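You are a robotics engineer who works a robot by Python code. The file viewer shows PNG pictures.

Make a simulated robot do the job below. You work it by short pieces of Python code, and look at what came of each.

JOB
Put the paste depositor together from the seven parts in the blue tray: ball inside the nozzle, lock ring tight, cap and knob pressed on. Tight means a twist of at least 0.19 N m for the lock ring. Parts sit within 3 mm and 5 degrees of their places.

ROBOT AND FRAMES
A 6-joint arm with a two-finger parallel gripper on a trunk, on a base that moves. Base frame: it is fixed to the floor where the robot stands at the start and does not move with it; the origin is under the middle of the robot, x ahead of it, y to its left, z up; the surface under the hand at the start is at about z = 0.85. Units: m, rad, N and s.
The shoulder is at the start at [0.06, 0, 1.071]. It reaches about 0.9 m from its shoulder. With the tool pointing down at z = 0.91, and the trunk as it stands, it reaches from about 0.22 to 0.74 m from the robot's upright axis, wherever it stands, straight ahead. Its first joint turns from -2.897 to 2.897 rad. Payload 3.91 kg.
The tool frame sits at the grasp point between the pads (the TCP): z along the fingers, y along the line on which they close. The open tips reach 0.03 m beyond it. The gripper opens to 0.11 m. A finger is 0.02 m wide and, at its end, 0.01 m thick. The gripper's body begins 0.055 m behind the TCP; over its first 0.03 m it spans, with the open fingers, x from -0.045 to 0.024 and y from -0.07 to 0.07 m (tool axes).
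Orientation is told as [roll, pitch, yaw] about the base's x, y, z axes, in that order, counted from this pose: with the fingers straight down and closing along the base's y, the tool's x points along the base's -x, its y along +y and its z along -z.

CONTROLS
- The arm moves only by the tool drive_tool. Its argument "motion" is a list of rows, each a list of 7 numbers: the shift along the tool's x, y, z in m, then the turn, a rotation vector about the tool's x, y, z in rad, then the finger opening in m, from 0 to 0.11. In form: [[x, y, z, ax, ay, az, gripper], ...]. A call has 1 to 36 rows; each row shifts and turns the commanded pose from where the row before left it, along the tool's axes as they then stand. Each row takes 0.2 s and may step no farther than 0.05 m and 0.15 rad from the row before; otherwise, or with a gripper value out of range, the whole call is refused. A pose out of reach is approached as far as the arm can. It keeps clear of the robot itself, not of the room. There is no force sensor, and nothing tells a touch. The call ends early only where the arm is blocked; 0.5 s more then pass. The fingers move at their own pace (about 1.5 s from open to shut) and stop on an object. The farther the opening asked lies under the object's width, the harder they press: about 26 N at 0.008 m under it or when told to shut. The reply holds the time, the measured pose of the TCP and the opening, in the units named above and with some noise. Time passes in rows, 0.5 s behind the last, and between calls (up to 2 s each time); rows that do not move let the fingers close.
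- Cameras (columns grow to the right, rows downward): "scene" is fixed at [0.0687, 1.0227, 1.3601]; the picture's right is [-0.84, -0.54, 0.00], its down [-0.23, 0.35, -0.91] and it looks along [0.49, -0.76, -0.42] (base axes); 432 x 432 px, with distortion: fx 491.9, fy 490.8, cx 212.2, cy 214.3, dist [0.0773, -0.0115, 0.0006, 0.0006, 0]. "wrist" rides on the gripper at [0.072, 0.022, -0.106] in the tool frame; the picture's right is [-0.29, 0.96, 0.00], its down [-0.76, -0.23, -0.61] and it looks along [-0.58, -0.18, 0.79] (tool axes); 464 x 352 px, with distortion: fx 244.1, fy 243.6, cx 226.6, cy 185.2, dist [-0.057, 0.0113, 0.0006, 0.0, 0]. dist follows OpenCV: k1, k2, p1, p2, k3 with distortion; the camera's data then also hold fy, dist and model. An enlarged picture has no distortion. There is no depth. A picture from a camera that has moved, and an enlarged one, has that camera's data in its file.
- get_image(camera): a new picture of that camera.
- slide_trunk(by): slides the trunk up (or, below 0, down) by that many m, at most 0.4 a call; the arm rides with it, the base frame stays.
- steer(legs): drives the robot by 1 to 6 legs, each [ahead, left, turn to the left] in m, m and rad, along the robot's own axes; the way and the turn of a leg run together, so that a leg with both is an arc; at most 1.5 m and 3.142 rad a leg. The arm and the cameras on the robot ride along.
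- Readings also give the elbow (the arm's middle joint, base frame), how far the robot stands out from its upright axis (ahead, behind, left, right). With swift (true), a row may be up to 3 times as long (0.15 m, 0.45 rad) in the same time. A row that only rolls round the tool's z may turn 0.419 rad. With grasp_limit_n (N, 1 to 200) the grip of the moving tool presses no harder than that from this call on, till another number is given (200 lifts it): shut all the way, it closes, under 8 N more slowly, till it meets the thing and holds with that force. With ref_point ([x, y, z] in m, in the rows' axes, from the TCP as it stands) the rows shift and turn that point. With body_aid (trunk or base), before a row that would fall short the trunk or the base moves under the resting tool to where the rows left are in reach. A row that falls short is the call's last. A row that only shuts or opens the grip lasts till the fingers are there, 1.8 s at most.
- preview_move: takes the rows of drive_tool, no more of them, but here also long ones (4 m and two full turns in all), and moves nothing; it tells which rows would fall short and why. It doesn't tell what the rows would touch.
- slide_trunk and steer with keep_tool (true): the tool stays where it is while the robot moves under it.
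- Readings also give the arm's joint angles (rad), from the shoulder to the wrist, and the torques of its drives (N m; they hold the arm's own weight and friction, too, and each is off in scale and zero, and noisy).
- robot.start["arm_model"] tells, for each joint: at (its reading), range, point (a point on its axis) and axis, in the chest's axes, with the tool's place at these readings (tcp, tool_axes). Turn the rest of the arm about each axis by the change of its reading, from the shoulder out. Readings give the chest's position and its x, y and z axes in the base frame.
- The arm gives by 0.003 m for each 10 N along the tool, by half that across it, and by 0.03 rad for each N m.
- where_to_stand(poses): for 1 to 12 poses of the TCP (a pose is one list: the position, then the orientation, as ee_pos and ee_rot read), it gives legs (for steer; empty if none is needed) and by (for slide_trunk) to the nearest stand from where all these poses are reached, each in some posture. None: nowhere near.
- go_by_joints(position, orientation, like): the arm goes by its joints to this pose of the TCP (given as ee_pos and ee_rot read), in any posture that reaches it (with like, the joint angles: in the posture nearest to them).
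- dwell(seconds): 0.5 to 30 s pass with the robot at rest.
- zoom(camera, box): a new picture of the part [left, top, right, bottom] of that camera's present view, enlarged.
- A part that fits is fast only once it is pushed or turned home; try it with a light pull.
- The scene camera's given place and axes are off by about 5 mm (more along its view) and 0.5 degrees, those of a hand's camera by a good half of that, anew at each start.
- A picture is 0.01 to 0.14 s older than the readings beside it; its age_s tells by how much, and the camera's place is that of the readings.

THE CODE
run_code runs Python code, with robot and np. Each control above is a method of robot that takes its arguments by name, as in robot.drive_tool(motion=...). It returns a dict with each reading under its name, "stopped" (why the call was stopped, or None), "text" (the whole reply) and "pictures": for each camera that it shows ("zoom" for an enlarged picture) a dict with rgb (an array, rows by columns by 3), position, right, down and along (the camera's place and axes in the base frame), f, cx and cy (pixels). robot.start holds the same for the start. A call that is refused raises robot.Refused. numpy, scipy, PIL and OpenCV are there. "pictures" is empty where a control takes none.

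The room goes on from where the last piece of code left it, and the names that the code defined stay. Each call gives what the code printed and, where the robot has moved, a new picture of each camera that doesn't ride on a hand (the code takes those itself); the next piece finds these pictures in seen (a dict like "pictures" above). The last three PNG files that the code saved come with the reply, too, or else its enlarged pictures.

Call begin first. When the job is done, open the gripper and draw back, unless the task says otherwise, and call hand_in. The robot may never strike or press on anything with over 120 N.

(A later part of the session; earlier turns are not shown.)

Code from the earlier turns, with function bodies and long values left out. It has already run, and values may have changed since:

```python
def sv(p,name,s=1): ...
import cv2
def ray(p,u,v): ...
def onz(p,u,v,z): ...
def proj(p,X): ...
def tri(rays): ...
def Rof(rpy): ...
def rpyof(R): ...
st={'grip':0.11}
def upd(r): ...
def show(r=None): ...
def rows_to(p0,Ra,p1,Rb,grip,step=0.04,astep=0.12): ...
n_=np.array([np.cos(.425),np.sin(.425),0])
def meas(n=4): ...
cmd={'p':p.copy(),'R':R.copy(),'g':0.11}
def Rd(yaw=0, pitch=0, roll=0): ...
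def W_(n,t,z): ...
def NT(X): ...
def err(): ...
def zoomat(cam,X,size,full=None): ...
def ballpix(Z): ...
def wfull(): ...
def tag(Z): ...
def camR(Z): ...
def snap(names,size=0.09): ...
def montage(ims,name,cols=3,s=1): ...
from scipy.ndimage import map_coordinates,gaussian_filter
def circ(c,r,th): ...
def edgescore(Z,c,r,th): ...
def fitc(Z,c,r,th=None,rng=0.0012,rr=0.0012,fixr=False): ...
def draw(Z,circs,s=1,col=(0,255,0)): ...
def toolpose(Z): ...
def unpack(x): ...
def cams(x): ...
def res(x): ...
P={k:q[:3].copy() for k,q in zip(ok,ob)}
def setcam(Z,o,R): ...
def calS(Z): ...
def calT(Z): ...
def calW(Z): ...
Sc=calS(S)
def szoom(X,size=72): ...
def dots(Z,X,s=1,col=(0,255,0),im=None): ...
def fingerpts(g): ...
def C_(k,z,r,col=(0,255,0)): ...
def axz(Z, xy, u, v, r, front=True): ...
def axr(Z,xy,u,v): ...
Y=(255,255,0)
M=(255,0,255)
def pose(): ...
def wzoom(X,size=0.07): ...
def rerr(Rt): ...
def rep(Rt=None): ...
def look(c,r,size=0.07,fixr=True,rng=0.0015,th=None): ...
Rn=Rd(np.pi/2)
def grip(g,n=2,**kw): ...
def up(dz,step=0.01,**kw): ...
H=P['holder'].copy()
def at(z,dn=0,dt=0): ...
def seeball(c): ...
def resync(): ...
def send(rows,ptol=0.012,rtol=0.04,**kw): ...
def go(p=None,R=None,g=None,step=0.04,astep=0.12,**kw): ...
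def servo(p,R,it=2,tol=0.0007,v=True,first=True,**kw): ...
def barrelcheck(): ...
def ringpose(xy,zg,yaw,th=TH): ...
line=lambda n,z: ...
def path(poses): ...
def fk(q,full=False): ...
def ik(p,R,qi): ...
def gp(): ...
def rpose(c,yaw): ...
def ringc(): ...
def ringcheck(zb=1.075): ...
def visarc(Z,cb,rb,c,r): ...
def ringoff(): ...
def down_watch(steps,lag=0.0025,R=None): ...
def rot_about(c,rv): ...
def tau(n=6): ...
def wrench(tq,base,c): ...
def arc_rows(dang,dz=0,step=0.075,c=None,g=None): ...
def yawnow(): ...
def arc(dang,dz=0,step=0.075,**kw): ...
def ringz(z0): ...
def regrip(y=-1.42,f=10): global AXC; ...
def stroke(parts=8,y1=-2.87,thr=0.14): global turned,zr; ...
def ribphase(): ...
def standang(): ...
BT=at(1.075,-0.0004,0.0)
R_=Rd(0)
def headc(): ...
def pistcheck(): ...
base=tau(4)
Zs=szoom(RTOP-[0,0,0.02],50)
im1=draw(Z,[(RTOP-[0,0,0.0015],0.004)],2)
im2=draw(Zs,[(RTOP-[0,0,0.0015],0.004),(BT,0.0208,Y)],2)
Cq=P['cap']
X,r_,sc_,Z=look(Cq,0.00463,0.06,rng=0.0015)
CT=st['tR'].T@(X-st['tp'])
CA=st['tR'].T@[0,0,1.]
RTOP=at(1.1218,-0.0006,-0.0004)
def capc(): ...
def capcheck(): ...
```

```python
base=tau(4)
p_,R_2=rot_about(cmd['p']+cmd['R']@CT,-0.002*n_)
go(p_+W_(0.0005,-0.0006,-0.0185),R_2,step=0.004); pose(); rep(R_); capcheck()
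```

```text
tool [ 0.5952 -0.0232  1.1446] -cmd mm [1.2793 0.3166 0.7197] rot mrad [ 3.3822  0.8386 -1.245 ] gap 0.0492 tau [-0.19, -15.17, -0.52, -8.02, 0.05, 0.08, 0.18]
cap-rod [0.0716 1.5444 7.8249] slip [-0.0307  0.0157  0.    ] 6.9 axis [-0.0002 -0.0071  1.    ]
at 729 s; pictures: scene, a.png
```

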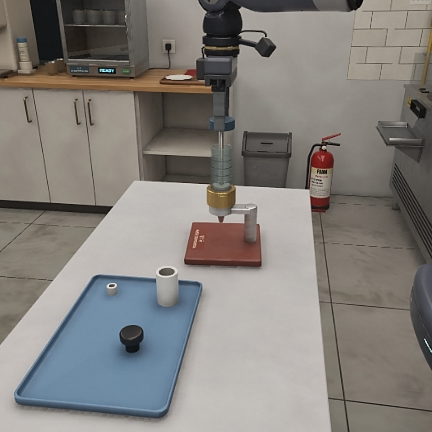

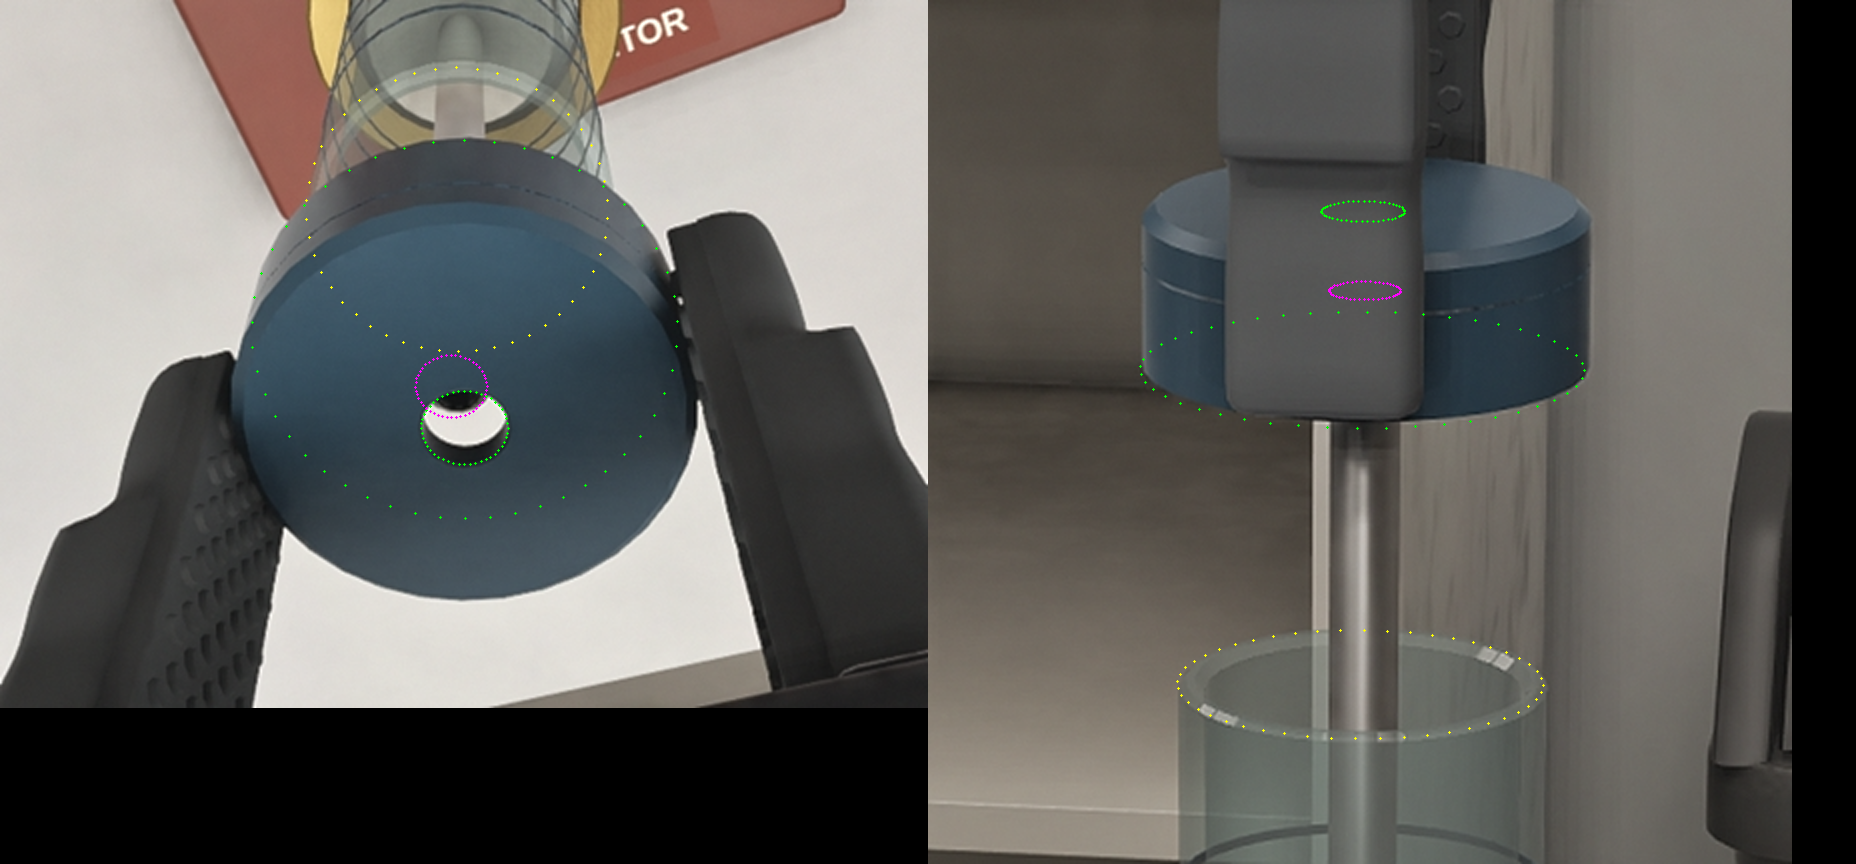

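```python
def feed(steps,cfun,tgt,flim=5,gain=0.25):
    for d in steps:
        e=(cfun()-tgt)*[1,1,0]
        go(cmd['p']-gain*e+[0,0,-d],step=0.003); pose(); tq=tau(2); F=wrench(tq,base,cfun())[0]
        print(NT(cfun()-tgt)[:2]*1000,round(cfun()[2],4),'lag',round((st['tp'][2]-cmd['p'][2])*1000,1),'F',F.round(1))
        if F[2]>flim: return False
    return True
go(cmd['p']+W_(0,-0.0003,0))
feed([0.003,0.003,0.004,0.01,0.012],capc,RTOP); capcheck()
```

```text
[1.2738 0.3266] 1.1279 lag 2.0 F [ 0.1 -0.2 -0.4]
[0.134  0.4951] 1.1238 lag 0.9 F [ 0.  -0.2 -0.6]
[-0.4413  0.5221] 1.1196 lag 0.7 F [ 0.1 -0.  -0.8]
[0.244  0.1591] 1.1094 lag 0.5 F [ 0.  -0.1 -0.8]
[ 0.6215 -0.0939] 1.0978 lag 0.9 F [-0.1 -0.1 -0.8]
cap-rod [  0.6215  -0.0939 -24.0391] slip [-0.1377  0.0336  0.    ] 4.3 axis [ 0.0002 -0.0071  1.    ]
at 742 s; pictures: scene, a.png
```

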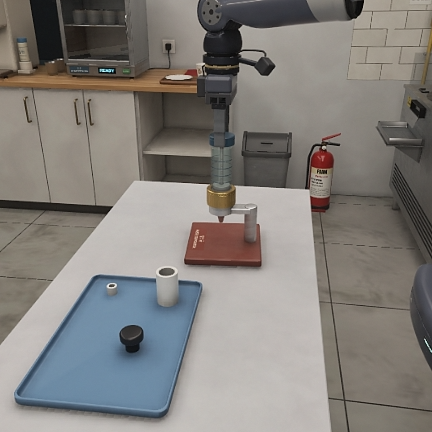

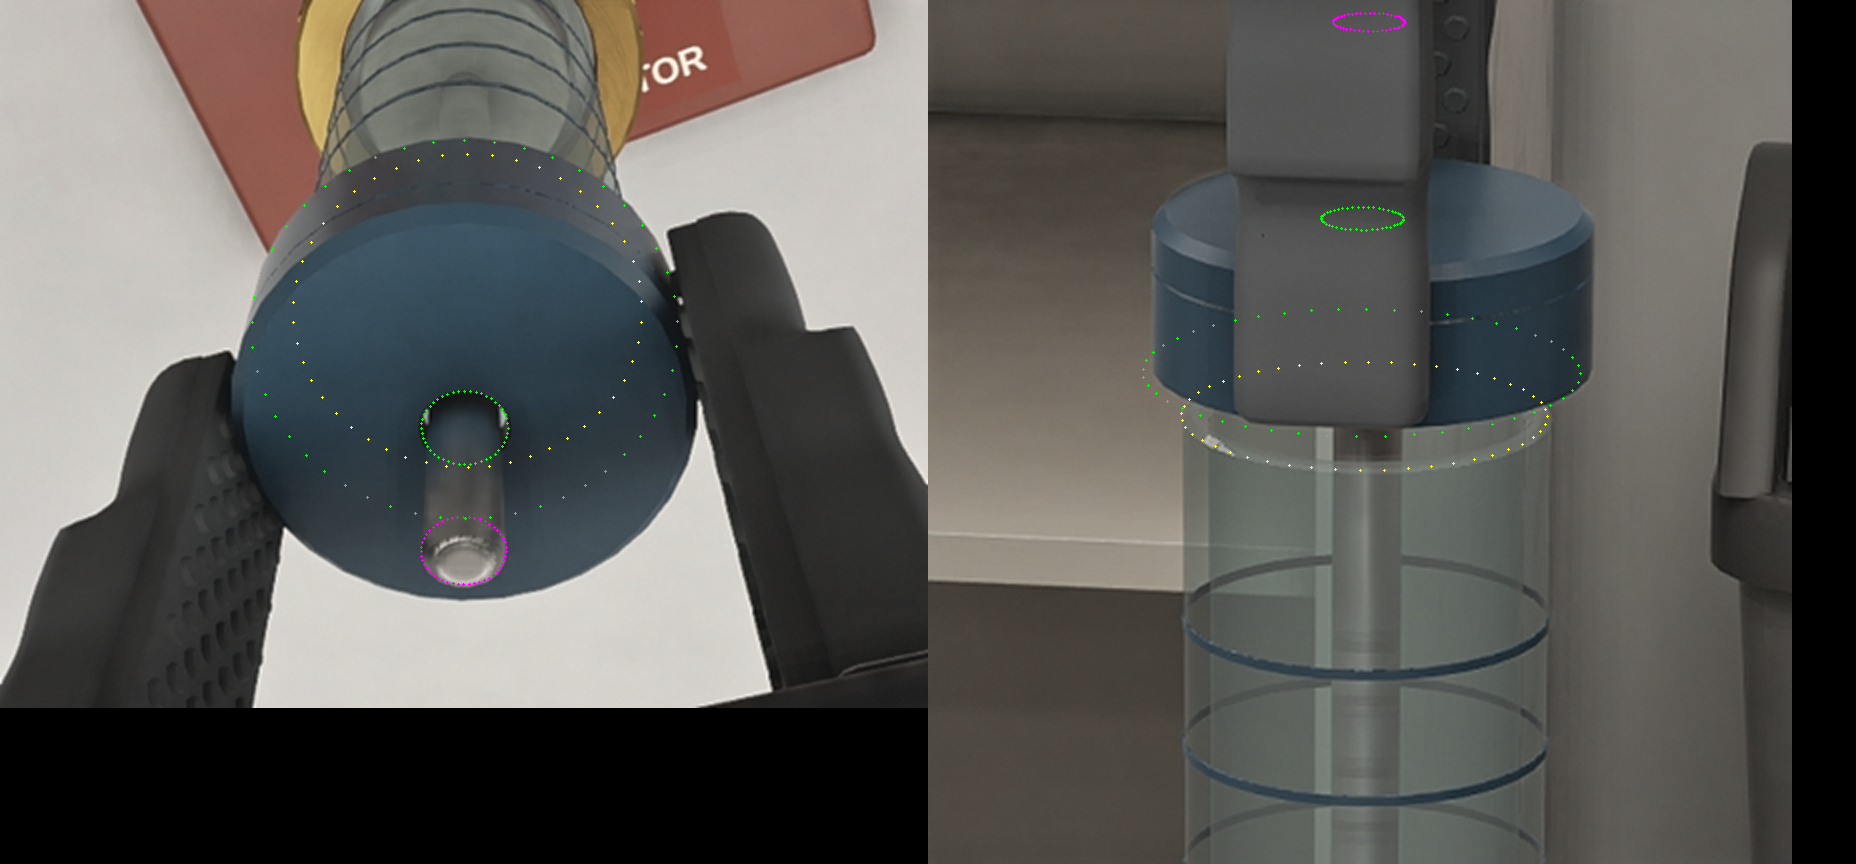

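```python
go(cmd['p']+W_(0.0005,0,-0.002))
feed([0.003,0.003,0.003,0.002,0.002,0.002,0.002,0.002,0.002],capc,at(0,0.0,-0.0002),flim=7,gain=0.15); capcheck()
```

```text
[ 0.2167 -0.3586] 1.0924 lag 0.5 F [ 0.  -0.2 -0.6]
[-0.017  -0.1763] 1.0887 lag -0.2 F [ 0.2 -0.2 -0.1]
[0.5981 0.8079] 1.086 lag 0.0 F [ 0.  -0.3 -0.1]
[ 1.5223 -0.5468] 1.0837 lag -0.2 F [ 0.1 -0.  -0.4]
[0.426  0.4314] 1.082 lag 0.1 F [ 0.3 -0.2 -0.8]
[-0.5327 -0.415 ] 1.0808 lag 0.9 F [0.4 0.  1.1]
[-0.7302 -0.5962] 1.0808 lag 2.9 F [ 0.7 -0.2  2.7]
[-0.6439  0.4718] 1.0805 lag 4.6 F [ 0.7 -0.2  6.6]
[-0.5106  0.5693] 1.0805 lag 6.6 F [-1.4 -0.  10.2]
cap-rod [  0.0894   0.7693 -41.2694] slip [-0.1313  0.053   0.    ] 4.3 axis [-0.0012 -0.001   1.    ]
at 761 s; pictures: scene, a.png
```

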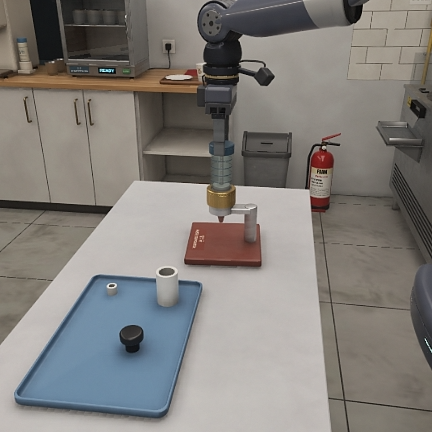

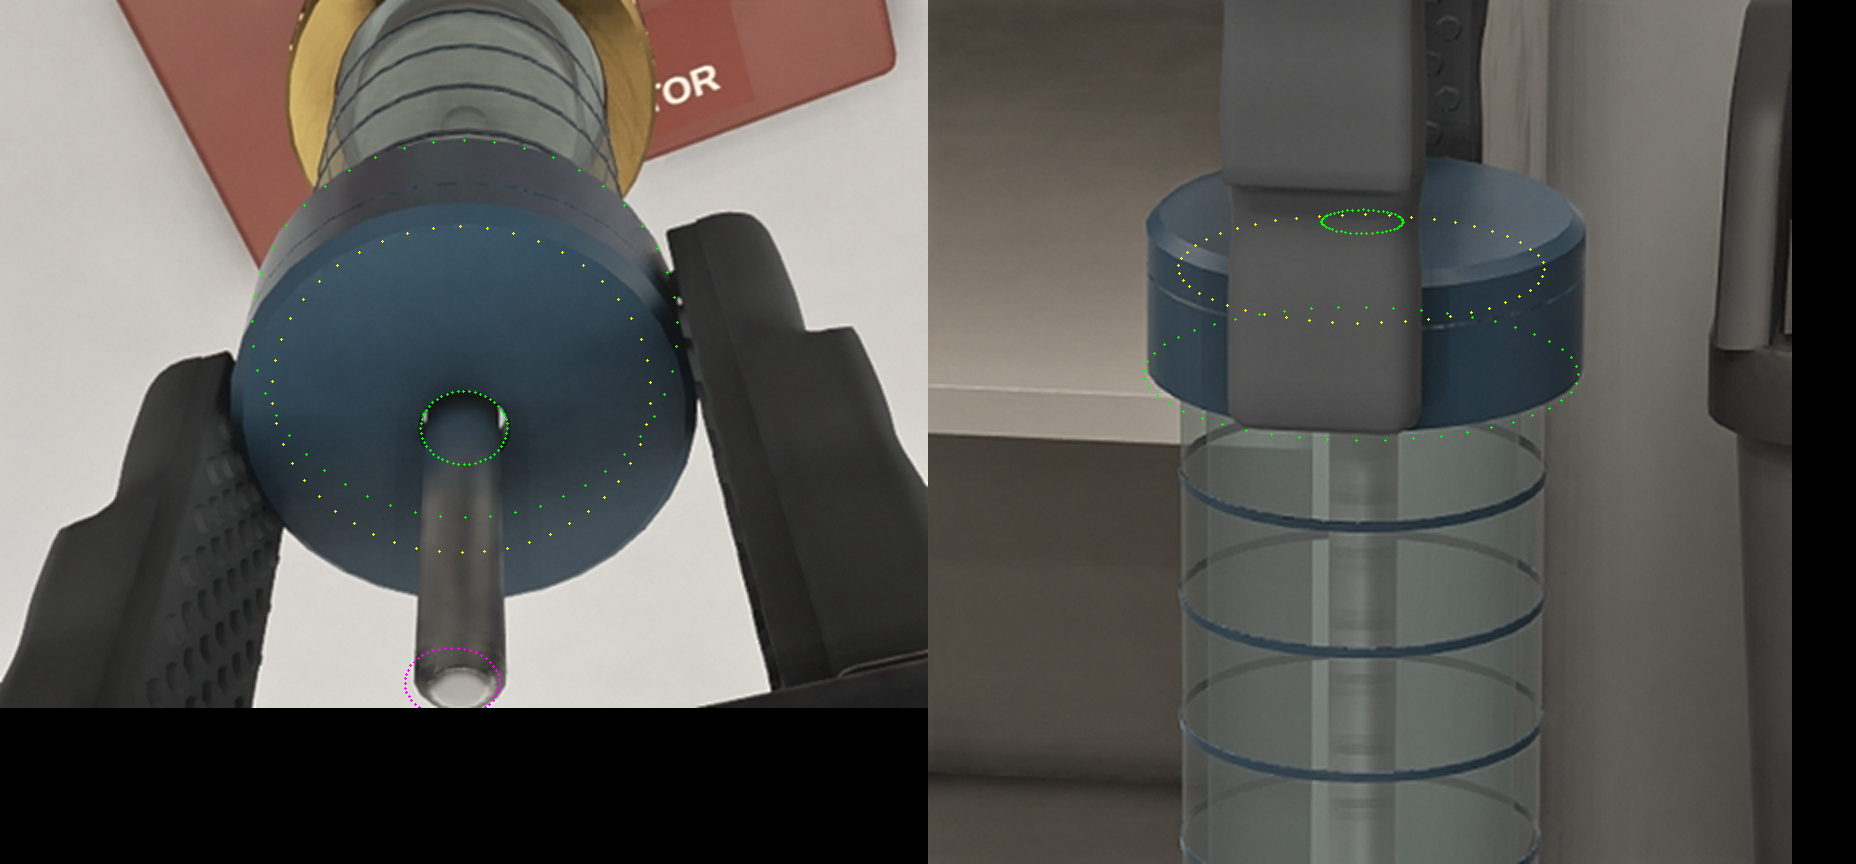

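```python
def edgez(r,z0,th0,th1,X0,size=50,kind='blue',span=0.004):
    Zs=szoom(X0,size); im=gaussian_filter(Zs['rgb'].astype(float).sum(2),0.7); st['Zs']=Zs
    a0=np.arctan2(*(Sc['position']-H)[1::-1]); th=a0+np.linspace(th0,th1,40); zs=z0+np.arange(-span,span,0.00005); v=[]
    for z in zs:
        q=proj(Zs,circ(at(z,-0.0005,-0.0002),r,th)); v.append(np.mean(map_coordinates(im,[q[:,1],q[:,0]],order=1)))
    d=np.abs(gaussian_filter(np.gradient(v),3)); return zs[np.argmax(d)]
def capz(): return edgez(0.0248,1.064,0.45,0.8,at(1.075))
print('loaded',capz()); up(0.0062,0.002); print('unloaded',capz())
grip(0.06,3); up(0.018,0.006); print('free',capz(), edgez(0.0248,1.064,-0.5,0.5,at(1.075)))
grip(0.018,4); pose(); rep(R_); base=tau(4)
go(cmd['p']+(at(1.1135,-0.0005,-0.0002)-st['tp'])*[0.6,0.6,1],step=0.003); pose(); rep(R_)
capz=lambda: edgez(0.0248,1.064,-0.5,0.5,at(1.075))
for d in (0.003,0.003,0.003,0.003,0.003,0.003):
    go(cmd['p']+[0,0,-d],step=0.0015,ptol=0.03); pose(); tq=tau(2); F=wrench(tq,base,st['tp']-[0,0,0.03])[0]
    print(NT(st['tp']),'lag',round((st['tp'][2]-cmd['p'][2])*1000,1),'F',F.round(1),'cap bottom',round(capz(),5))
    if F[2]>30: break
sv(st['Zs'],'a.png',2)
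```

```text
loaded 1.06345
unloaded 1.06385
free 1.0634000000000001 1.06345
tool [ 0.596  -0.0247  1.1127] -cmd mm [ 2.0362 -0.1524 -0.3951] rot mrad [ 2.2118 -5.3554 -1.185 ] gap 0.018 tau [0.03, -15.35, -0.63, -8.04, 0.01, 0.03, 0.18]
tool [ 0.5959 -0.0247  1.114 ] -cmd mm [ 2.2629 -0.2795  0.1506] rot mrad [ 2.3376 -5.1405 -1.7609] gap 0.018 tau [0.08, -14.57, -0.33, -7.97, 0.03, 0.05, 0.19]
[ 0.5961 -0.0239  1.1115] lag 0.6 F [-0.1 -0.  -0.1] cap bottom 1.06345
[ 0.5938 -0.0244  1.111 ] lag 3.1 F [1.3 0.2 5. ] cap bottom 1.06355
[ 0.5944 -0.0243  1.1109] lag 6.0 F [ 0.8  0.2 10.9] cap bottom 1.06345
[ 0.5959 -0.0241  1.111 ] lag 9.1 F [-2.1  0.4 14.9] cap bottom 1.0634
[ 0.5958 -0.0241  1.111 ] lag 12.1 F [-1.8  0.3 21.4] cap bottom 1.0634
[ 0.5958 -0.0241  1.111 ] lag 15.2 F [ 0.1  0.3 27.4] cap bottom 1.0634
at 782 s; pictures: scene, a.png
```

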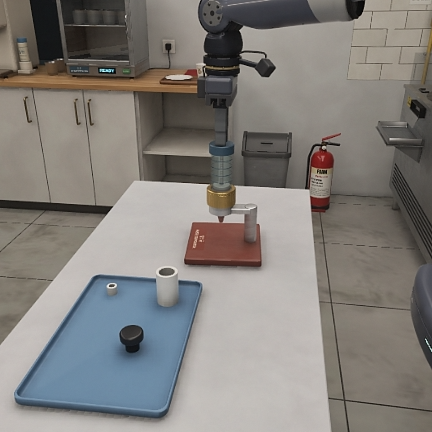

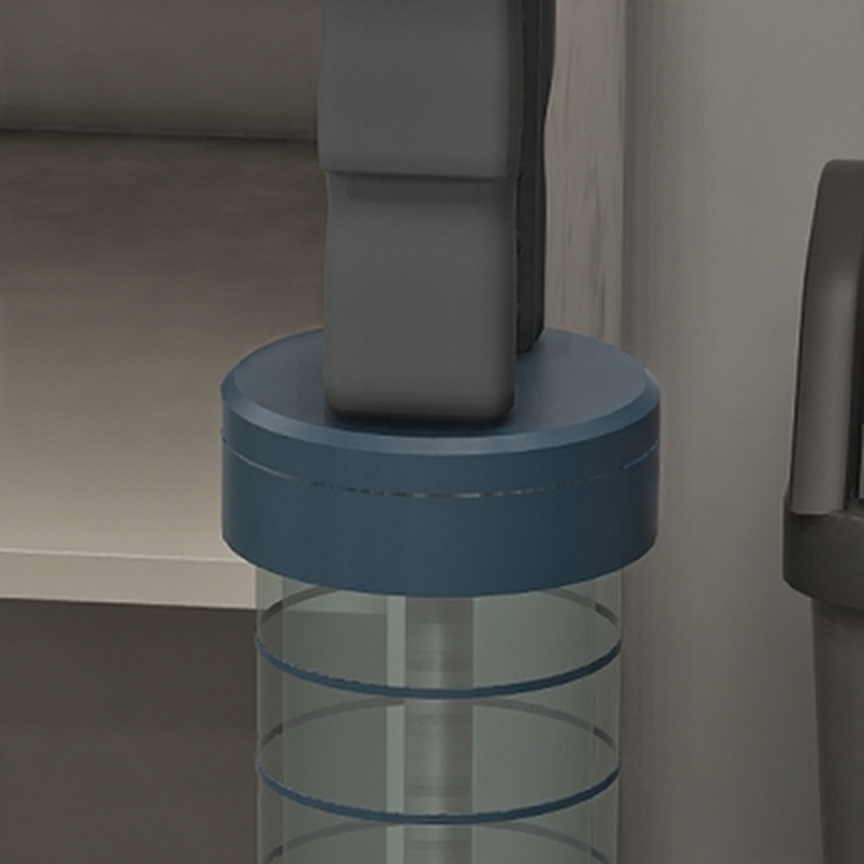

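```python
go(cmd['p']+[0,0,0.02],step=0.004,ptol=0.03); grip(0.064,3); pose(); rep(R_)
go(cmd['p']+(at(1.096,-0.0005,-0.0002)-st['tp'])*[0.7,0.7,1],step=0.005); pose(); rep(R_); base=tau(4)
capz2=lambda: edgez(0.0248,1.064,0.45,0.8,at(1.075))
print(grip(0.055,1),grip(0,6,grasp_limit_n=15),capz2())
for k in range(3):
    up(0.0012,0.0012); pose(); F=wrench(tau(3),base,st['tp'])[0]; print('lag',round((st['tp'][2]-cmd['p'][2])*1000,1),F.round(1),capz2())
    if F[2]<-4: break
im=st['Zs']['rgb']; up(-0.0012*(k+1),0.0012); print(capz2()); sv(st['Zs'],'a.png',2)
```

```text
tool [ 0.5952 -0.0255  1.1165] -cmd mm [ 1.5355 -1.0425  0.5677] rot mrad [ 4.2665  2.1603 -1.2044] gap 0.0643 tau [-0.2, -15.12, -0.61, -7.75, 0.1, 0.0, 0.2]
tool [ 0.5957 -0.0248  1.0952] -cmd mm [ 1.843  -1.0963 -0.2616] rot mrad [ 4.1264  1.9767 -2.0018] gap 0.0643 tau [0.53, -15.28, -0.49, -8.03, 0.06, 0.08, 0.19]
0.055 0.0493 1.0637
lag -0.9 [ 0.2  0.5 -3.9] 1.06385
lag -2.1 [-0.3  1.2 -6.9] 1.0639
1.0637
at 798 s; pictures: scene, a.png
```

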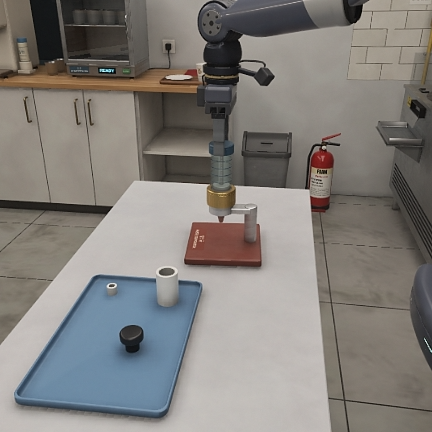

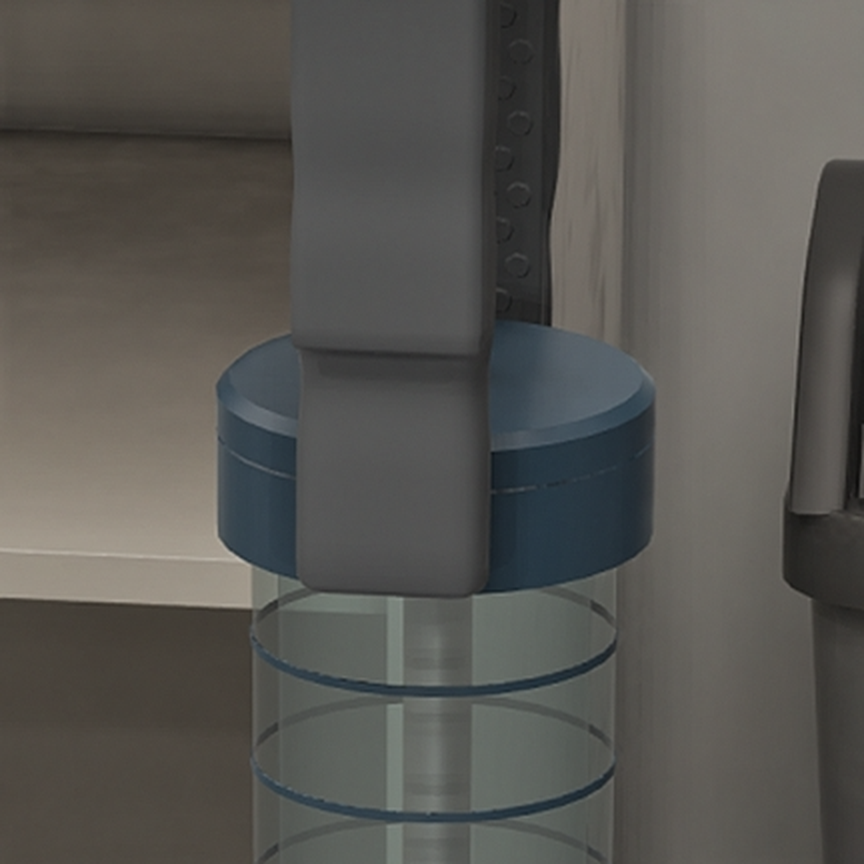

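```python
grip(0.064,3); up(0.075,0.015); pose(); print(capz())
Z=wzoom(RTOP,0.04); Zs=szoom(RTOP-[0,0,0.02],50)
im1=draw(Z,[(RTOP-[0,0,0.0015],0.004)],2); im2=draw(Zs,[(RTOP-[0,0,0.0015],0.004)],2)
Kq=P['knob']
go(W_(0.63,0.17,1.17),R_,g=0.054); go(np.r_[Kq[:2],1.0]); go(); resync(); go(R=R_)
servo(np.r_[Kq[:2],0.935],R_,it=0,step=0.02)
go(cmd['p']+(np.r_[Kq[:2],0.900]-st['tp'])*[0.7,0.7,1],step=0.008); pose(); rep(R_)
Z=wzoom(Kq,0.07); cs=[(np.r_[Kq[:2],0.8835],0.018),(np.r_[Kq[:2],0.874],0.018,Y),(np.r_[Kq[:2],0.8545],0.011,M)]
montage([im1,im2,draw(Z,cs,2),draw(szoom(Kq,60),cs,2)],'a.png',2)
```

```text
1.06355
resync [0.6914 0.3227 1.0036] [ 0.0035 -0.002  -0.0025]
 it 0 err mm [ 0.7918 -0.92   -0.9458] mrad [ 2.1607 -1.15   -2.2437] | cmd off [ 0. -0.  0.] [-0.  0. -0.]
tool [0.69   0.3235 0.9007] -cmd mm [ 1.3855  0.1996 -0.229 ] rot mrad [ 3.3053 -1.8527 -2.1859] gap 0.0542 tau [-0.31, -20.42, -0.47, -7.06, 0.08, 0.06, 0.2]
at 810 s; pictures: scene, a.png
```

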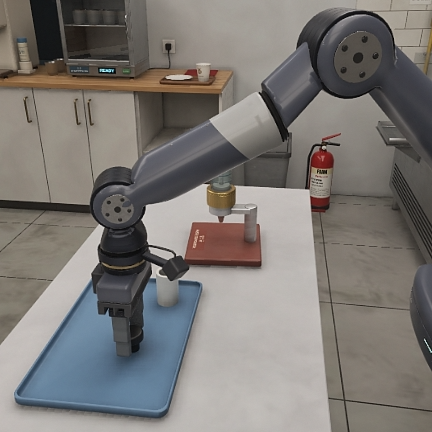

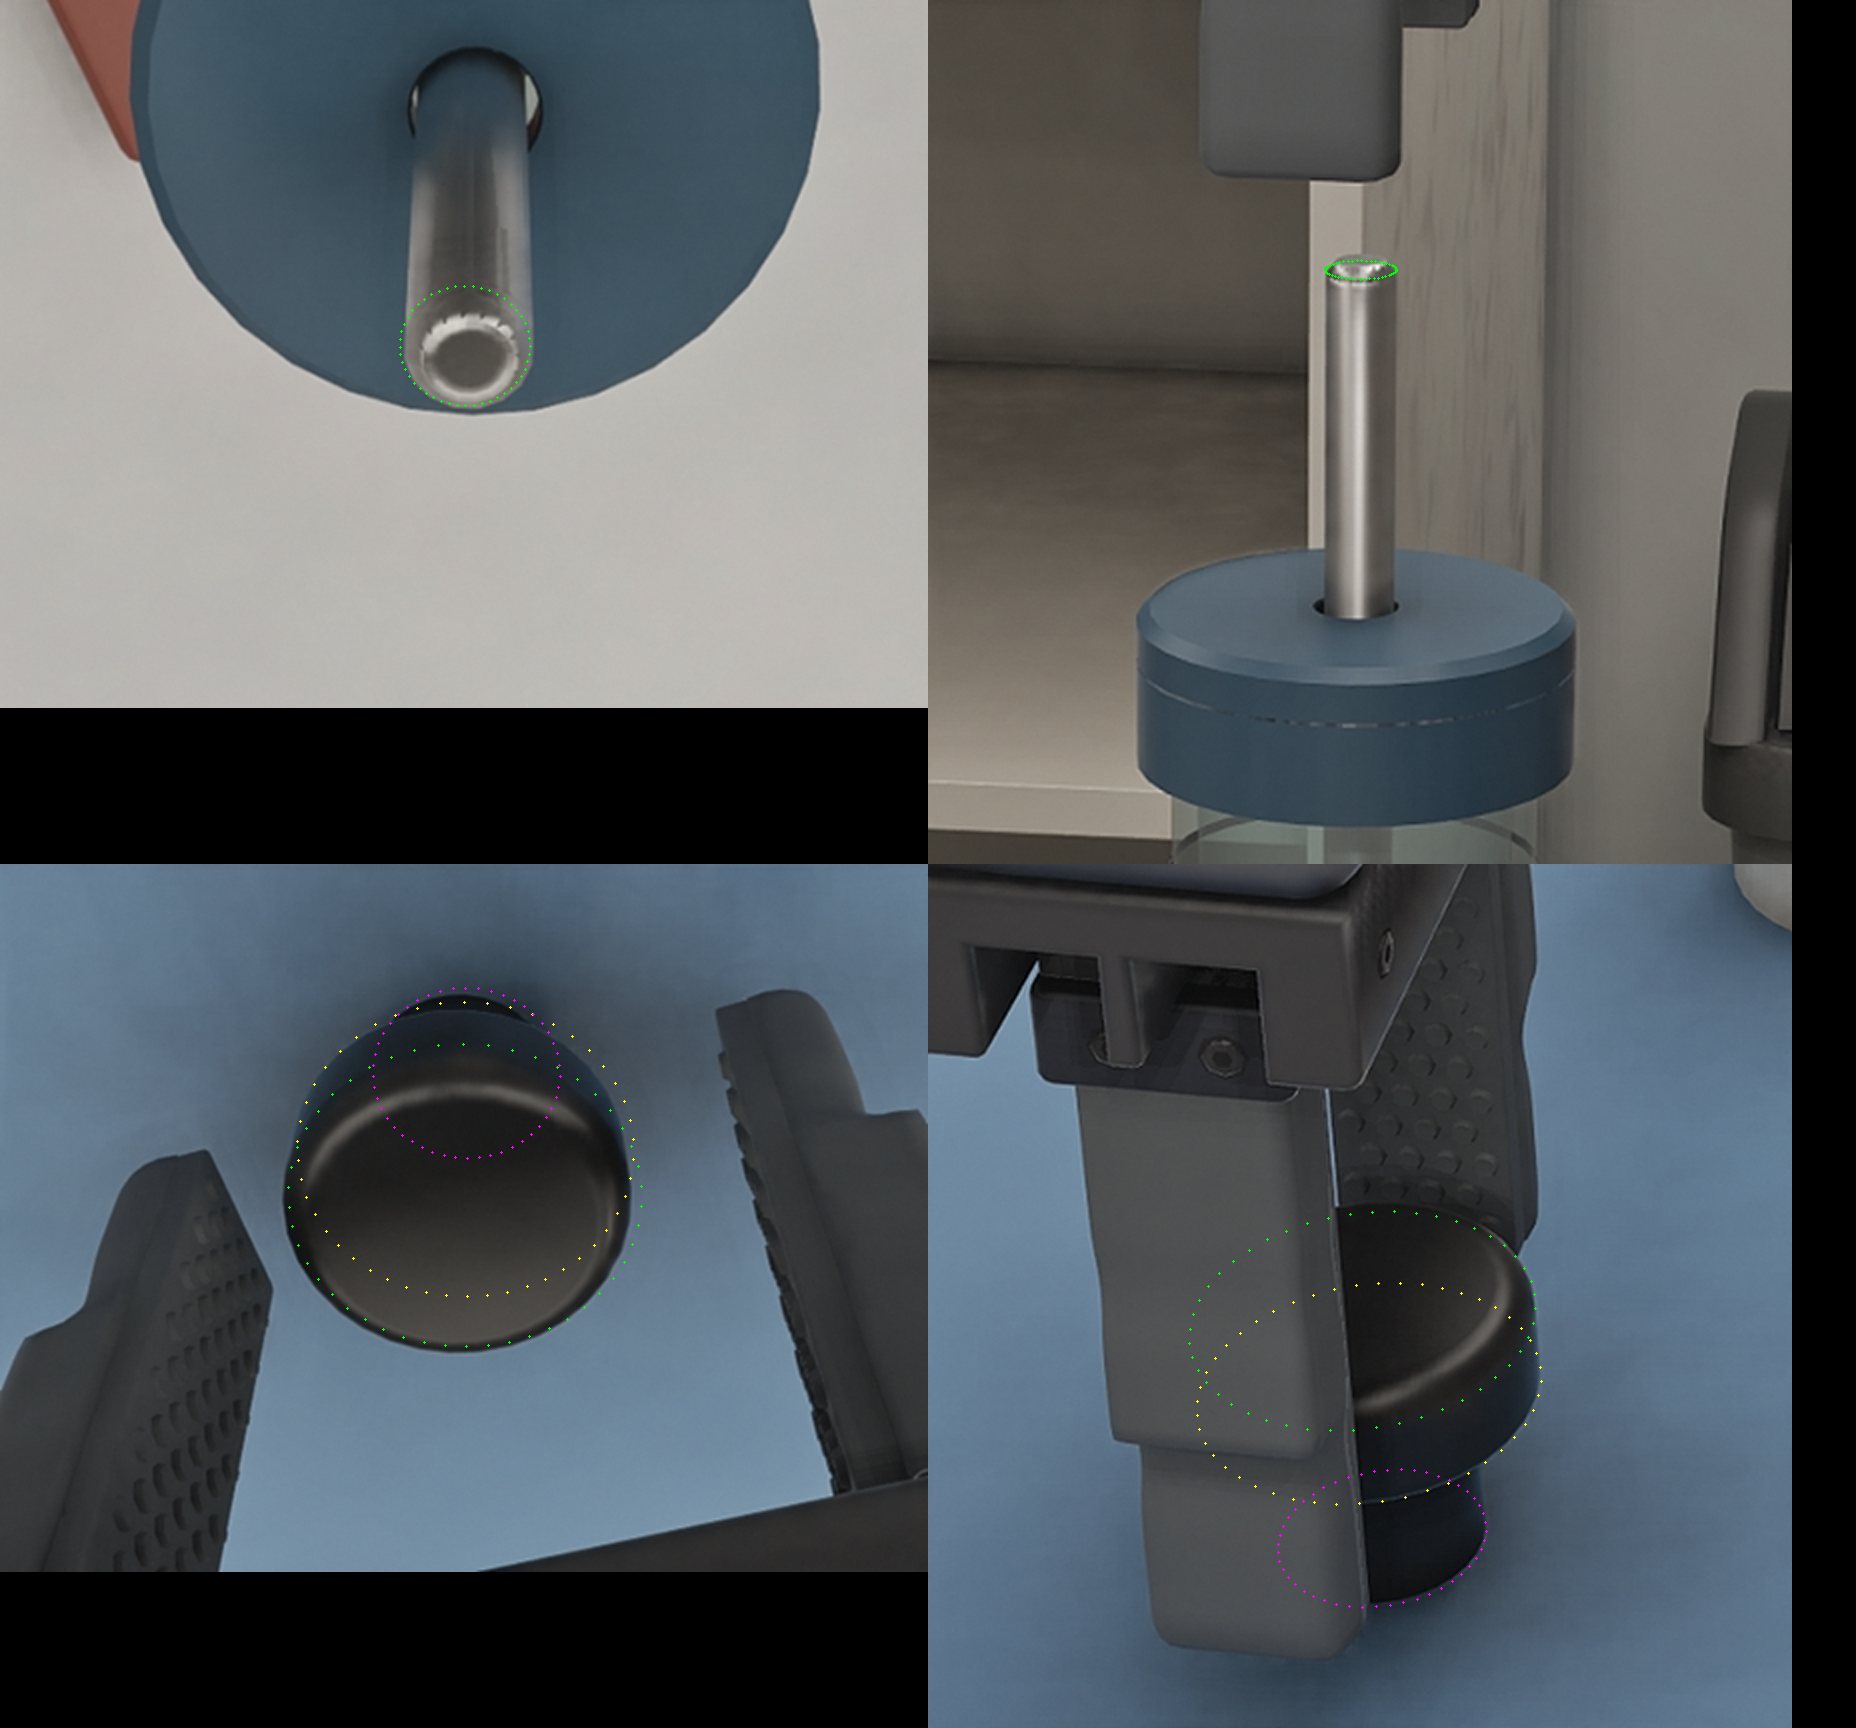

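```python
go(cmd['p']+W_(-0.0003,-0.001,0)); print(grip(0.042,2),grip(0,6,grasp_limit_n=26)); pose(); rep(R_)
KT=np.array([0,0,st['tp'][2]-0.8548])   # socket mouth in the tool frame
def knobc(): return st['tp']+st['tR']@KT
up(0.02,0.005); up(0.1,0.025); go(W_(0.62,0.17,1.20),step=0.03); go(np.r_[RTOP[:2],1.20],step=0.025); go(); resync(); go(R=R_)
pose(); go(cmd['p']+(np.r_[RTOP[:2],1.127]-knobc())*[0.8,0.8,1],step=0.005); pose(); rep(R_)
def knobcheck():
    c=knobc(); print('knob-rod',NT(c-RTOP)*1000)
    cs=[(c,0.011),(c+[0,0,0.029],0.0178),(RTOP-[0,0,0.0015],0.004,M),(at(1.0814,-0.0002,-0.0002),0.0232,Y)]
    Z=wzoom(c,0.07); Zs=szoom(c,45)
    montage([draw(Z,cs,2),draw(Zs,cs,2)],'a.png',2)
knobcheck()
```

```text
0.0422 0.0343
tool [0.6898 0.3221 0.9004] -cmd mm [ 1.3929 -0.193  -0.5922] rot mrad [-1.2783  4.1508 -1.8134] gap 0.0343 tau [0.1, -19.87, -0.38, -7.06, -0.01, 0.07, 0.19]
resync [ 0.5957 -0.0273  1.1997] [-0.0004  0.0033 -0.0028]
tool [ 0.5942 -0.0249  1.1713] -cmd mm [-0.159   0.4637 -2.0781] rot mrad [ 2.0417 -3.4469  5.993 ] gap 0.0343 tau [-0.25, -14.7, -0.84, -8.67, 0.04, 0.08, 0.22]
knob-rod [-1.0425 -0.0546  3.9852]
at 825 s; pictures: scene, a.png
```

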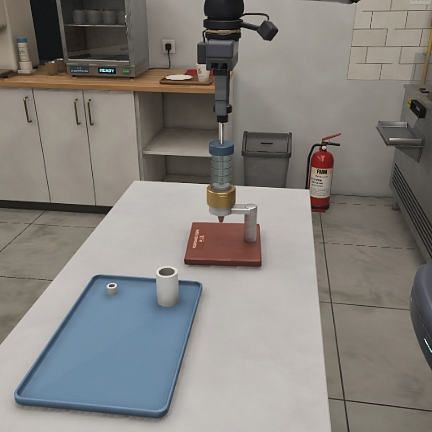

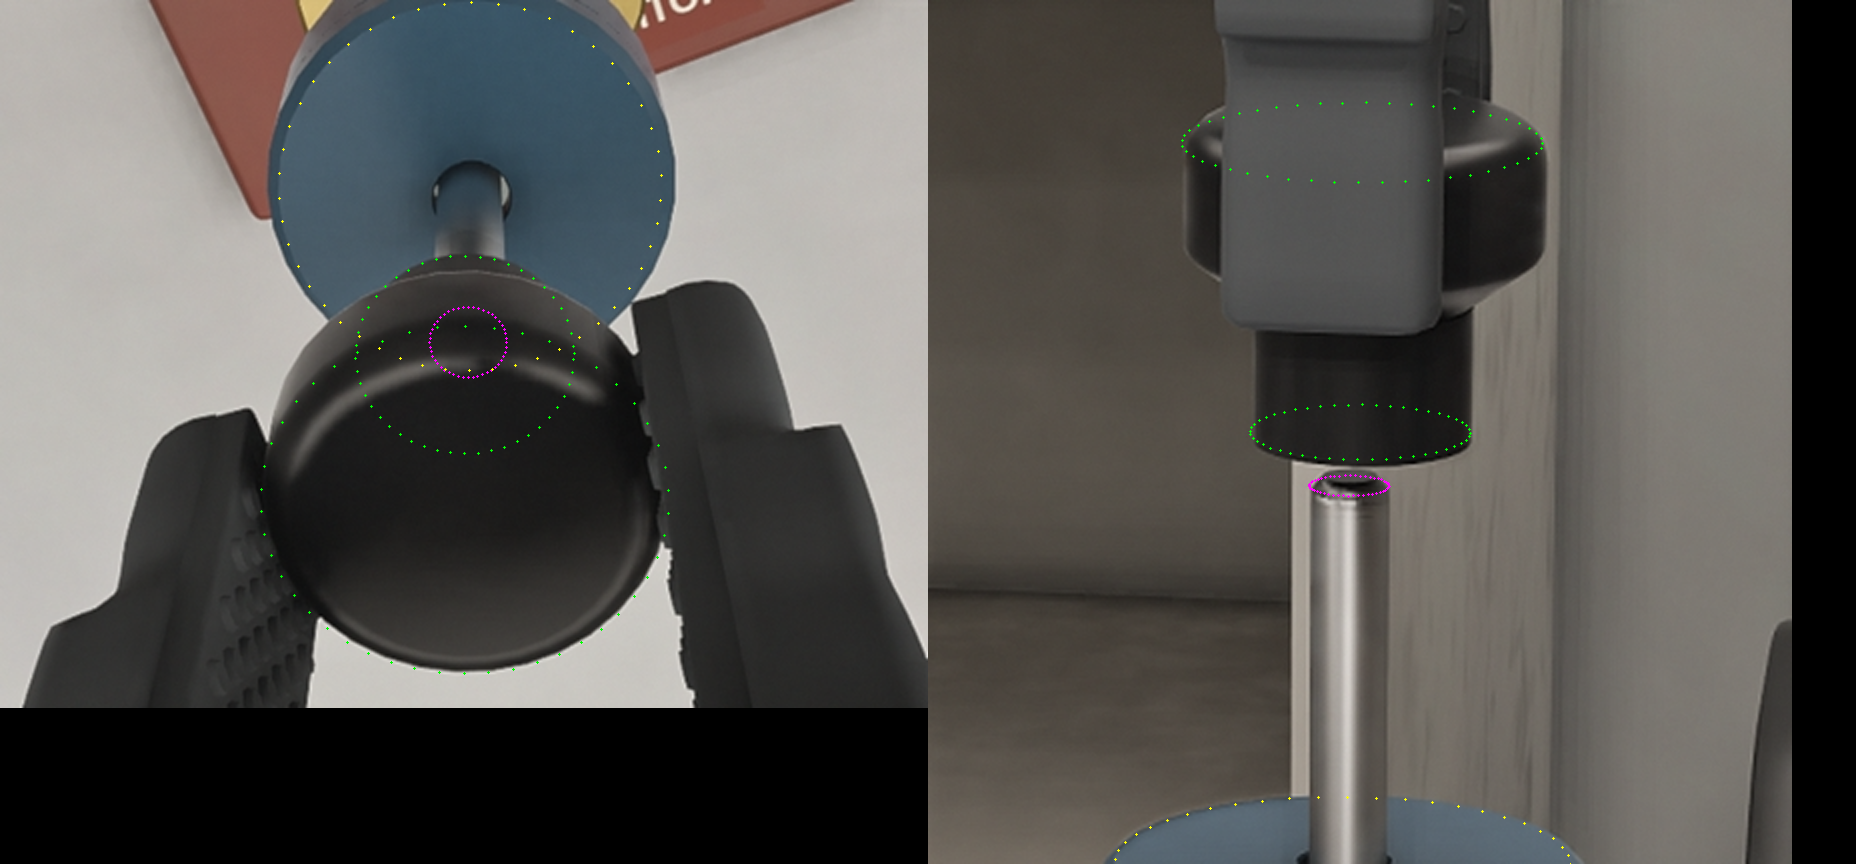

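```python
base=tau(4); go(cmd['p']+W_(0.001,0.0003,-0.002)); pose(); rep(R_); knobcheck()
```

```text
tool [ 0.5959 -0.0237  1.1706] -cmd mm [ 0.4848  1.279  -0.8522] rot mrad [ 1.8618 -4.1136  5.6672] gap 0.0343 tau [0.2, -15.29, -0.43, -8.34, 0.06, 0.03, 0.2]
knob-rod [0.6317 1.0525 3.2113]
at 828 s; pictures: scene, a.png
```

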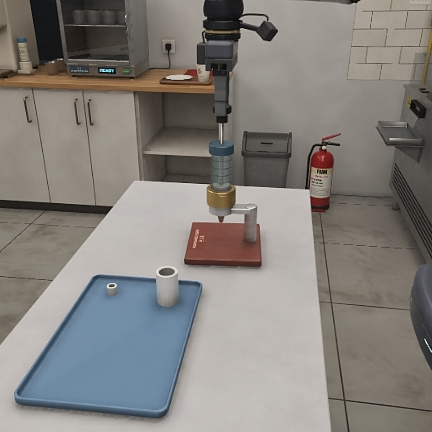

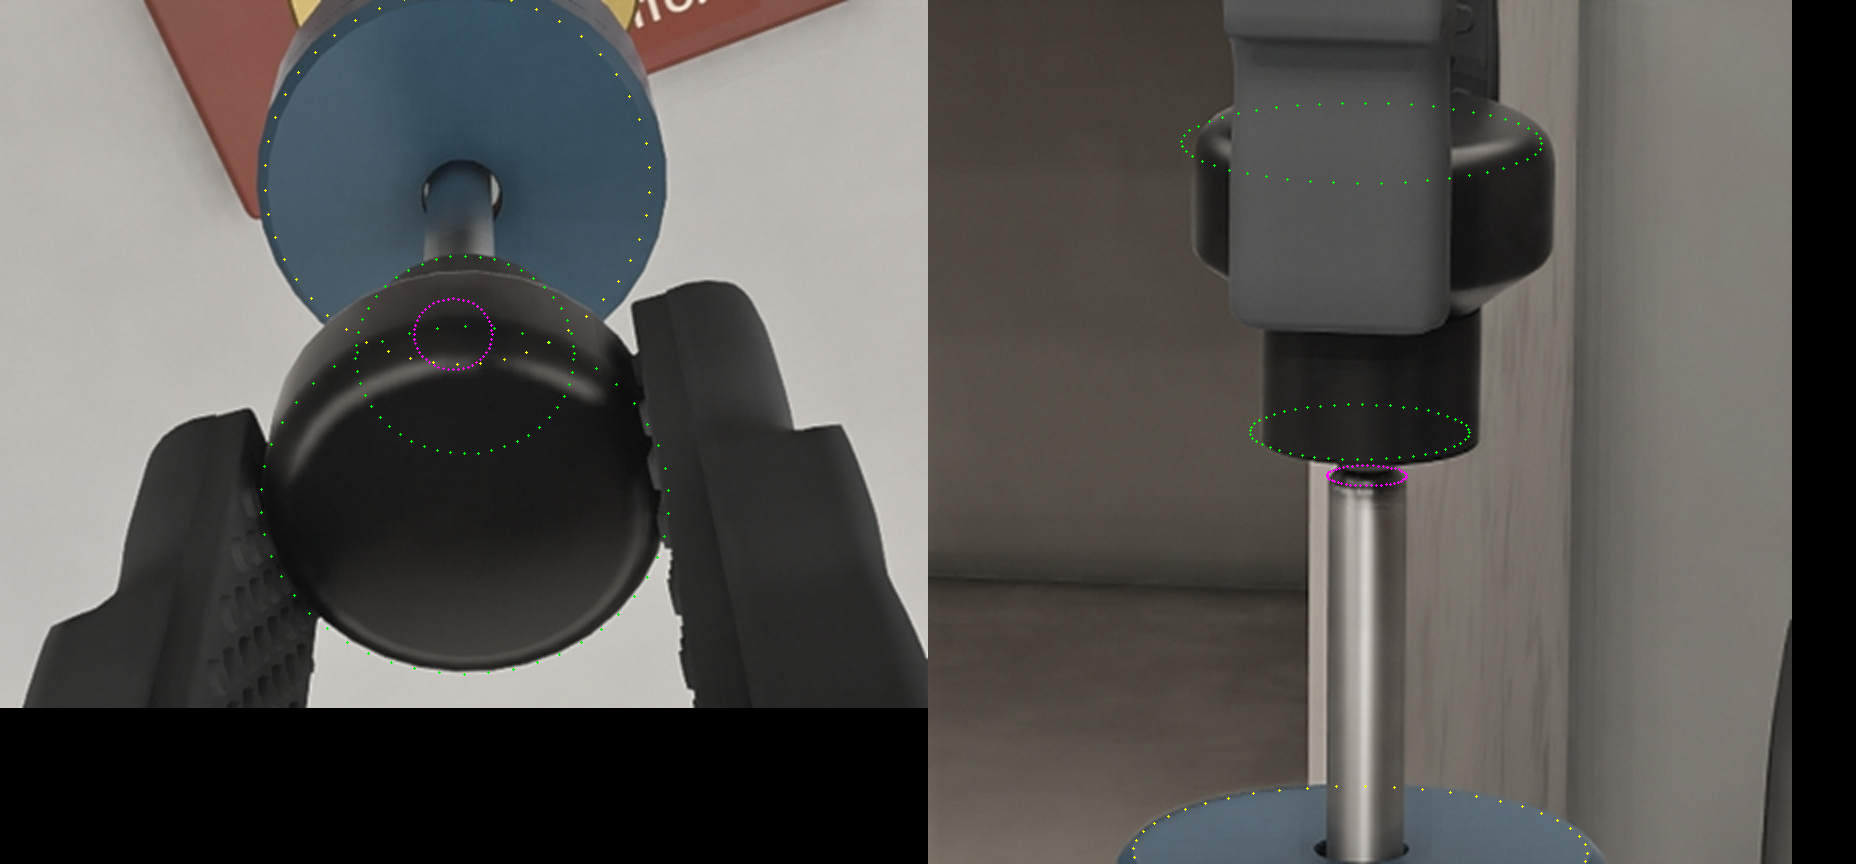

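```python
go(cmd['p']+W_(0.0003,-0.0002,-0.002))
feed([0.003,0.003,0.003,0.003,0.002,0.002,0.002,0.002,0.002,0.002,0.002,0.002],knobc,RTOP+W_(0.0006,0.0003,0),flim=8,gain=0.12); knobcheck()
```

```text
[0.3201 0.9126] 1.1197 lag -1.2 F [-0. -0. -0.]
[-0.1825  1.0061] 1.1171 lag -0.7 F [ 0.2 -0.1 -0.4]
[0.826  1.5624] 1.1134 lag -1.5 F [ 0.1 -0.  -0. ]
[0.754  2.1796] 1.1107 lag -1.1 F [ 0.1 -0.1 -0.4]
[0.432  1.4423] 1.1086 lag -1.3 F [ 0.2  0.  -0.3]
[0.2692 0.9624] 1.1084 lag 0.6 F [-0.1 -0.3  3.4]
[0.6931 0.888 ] 1.1085 lag 2.6 F [-0.8 -0.2  6.9]
[0.792  0.3086] 1.1079 lag 4.0 F [ 0.1  0.  10.6]
knob-rod [  1.392    0.6086 -13.9393]
at 845 s; pictures: scene, a.png
```

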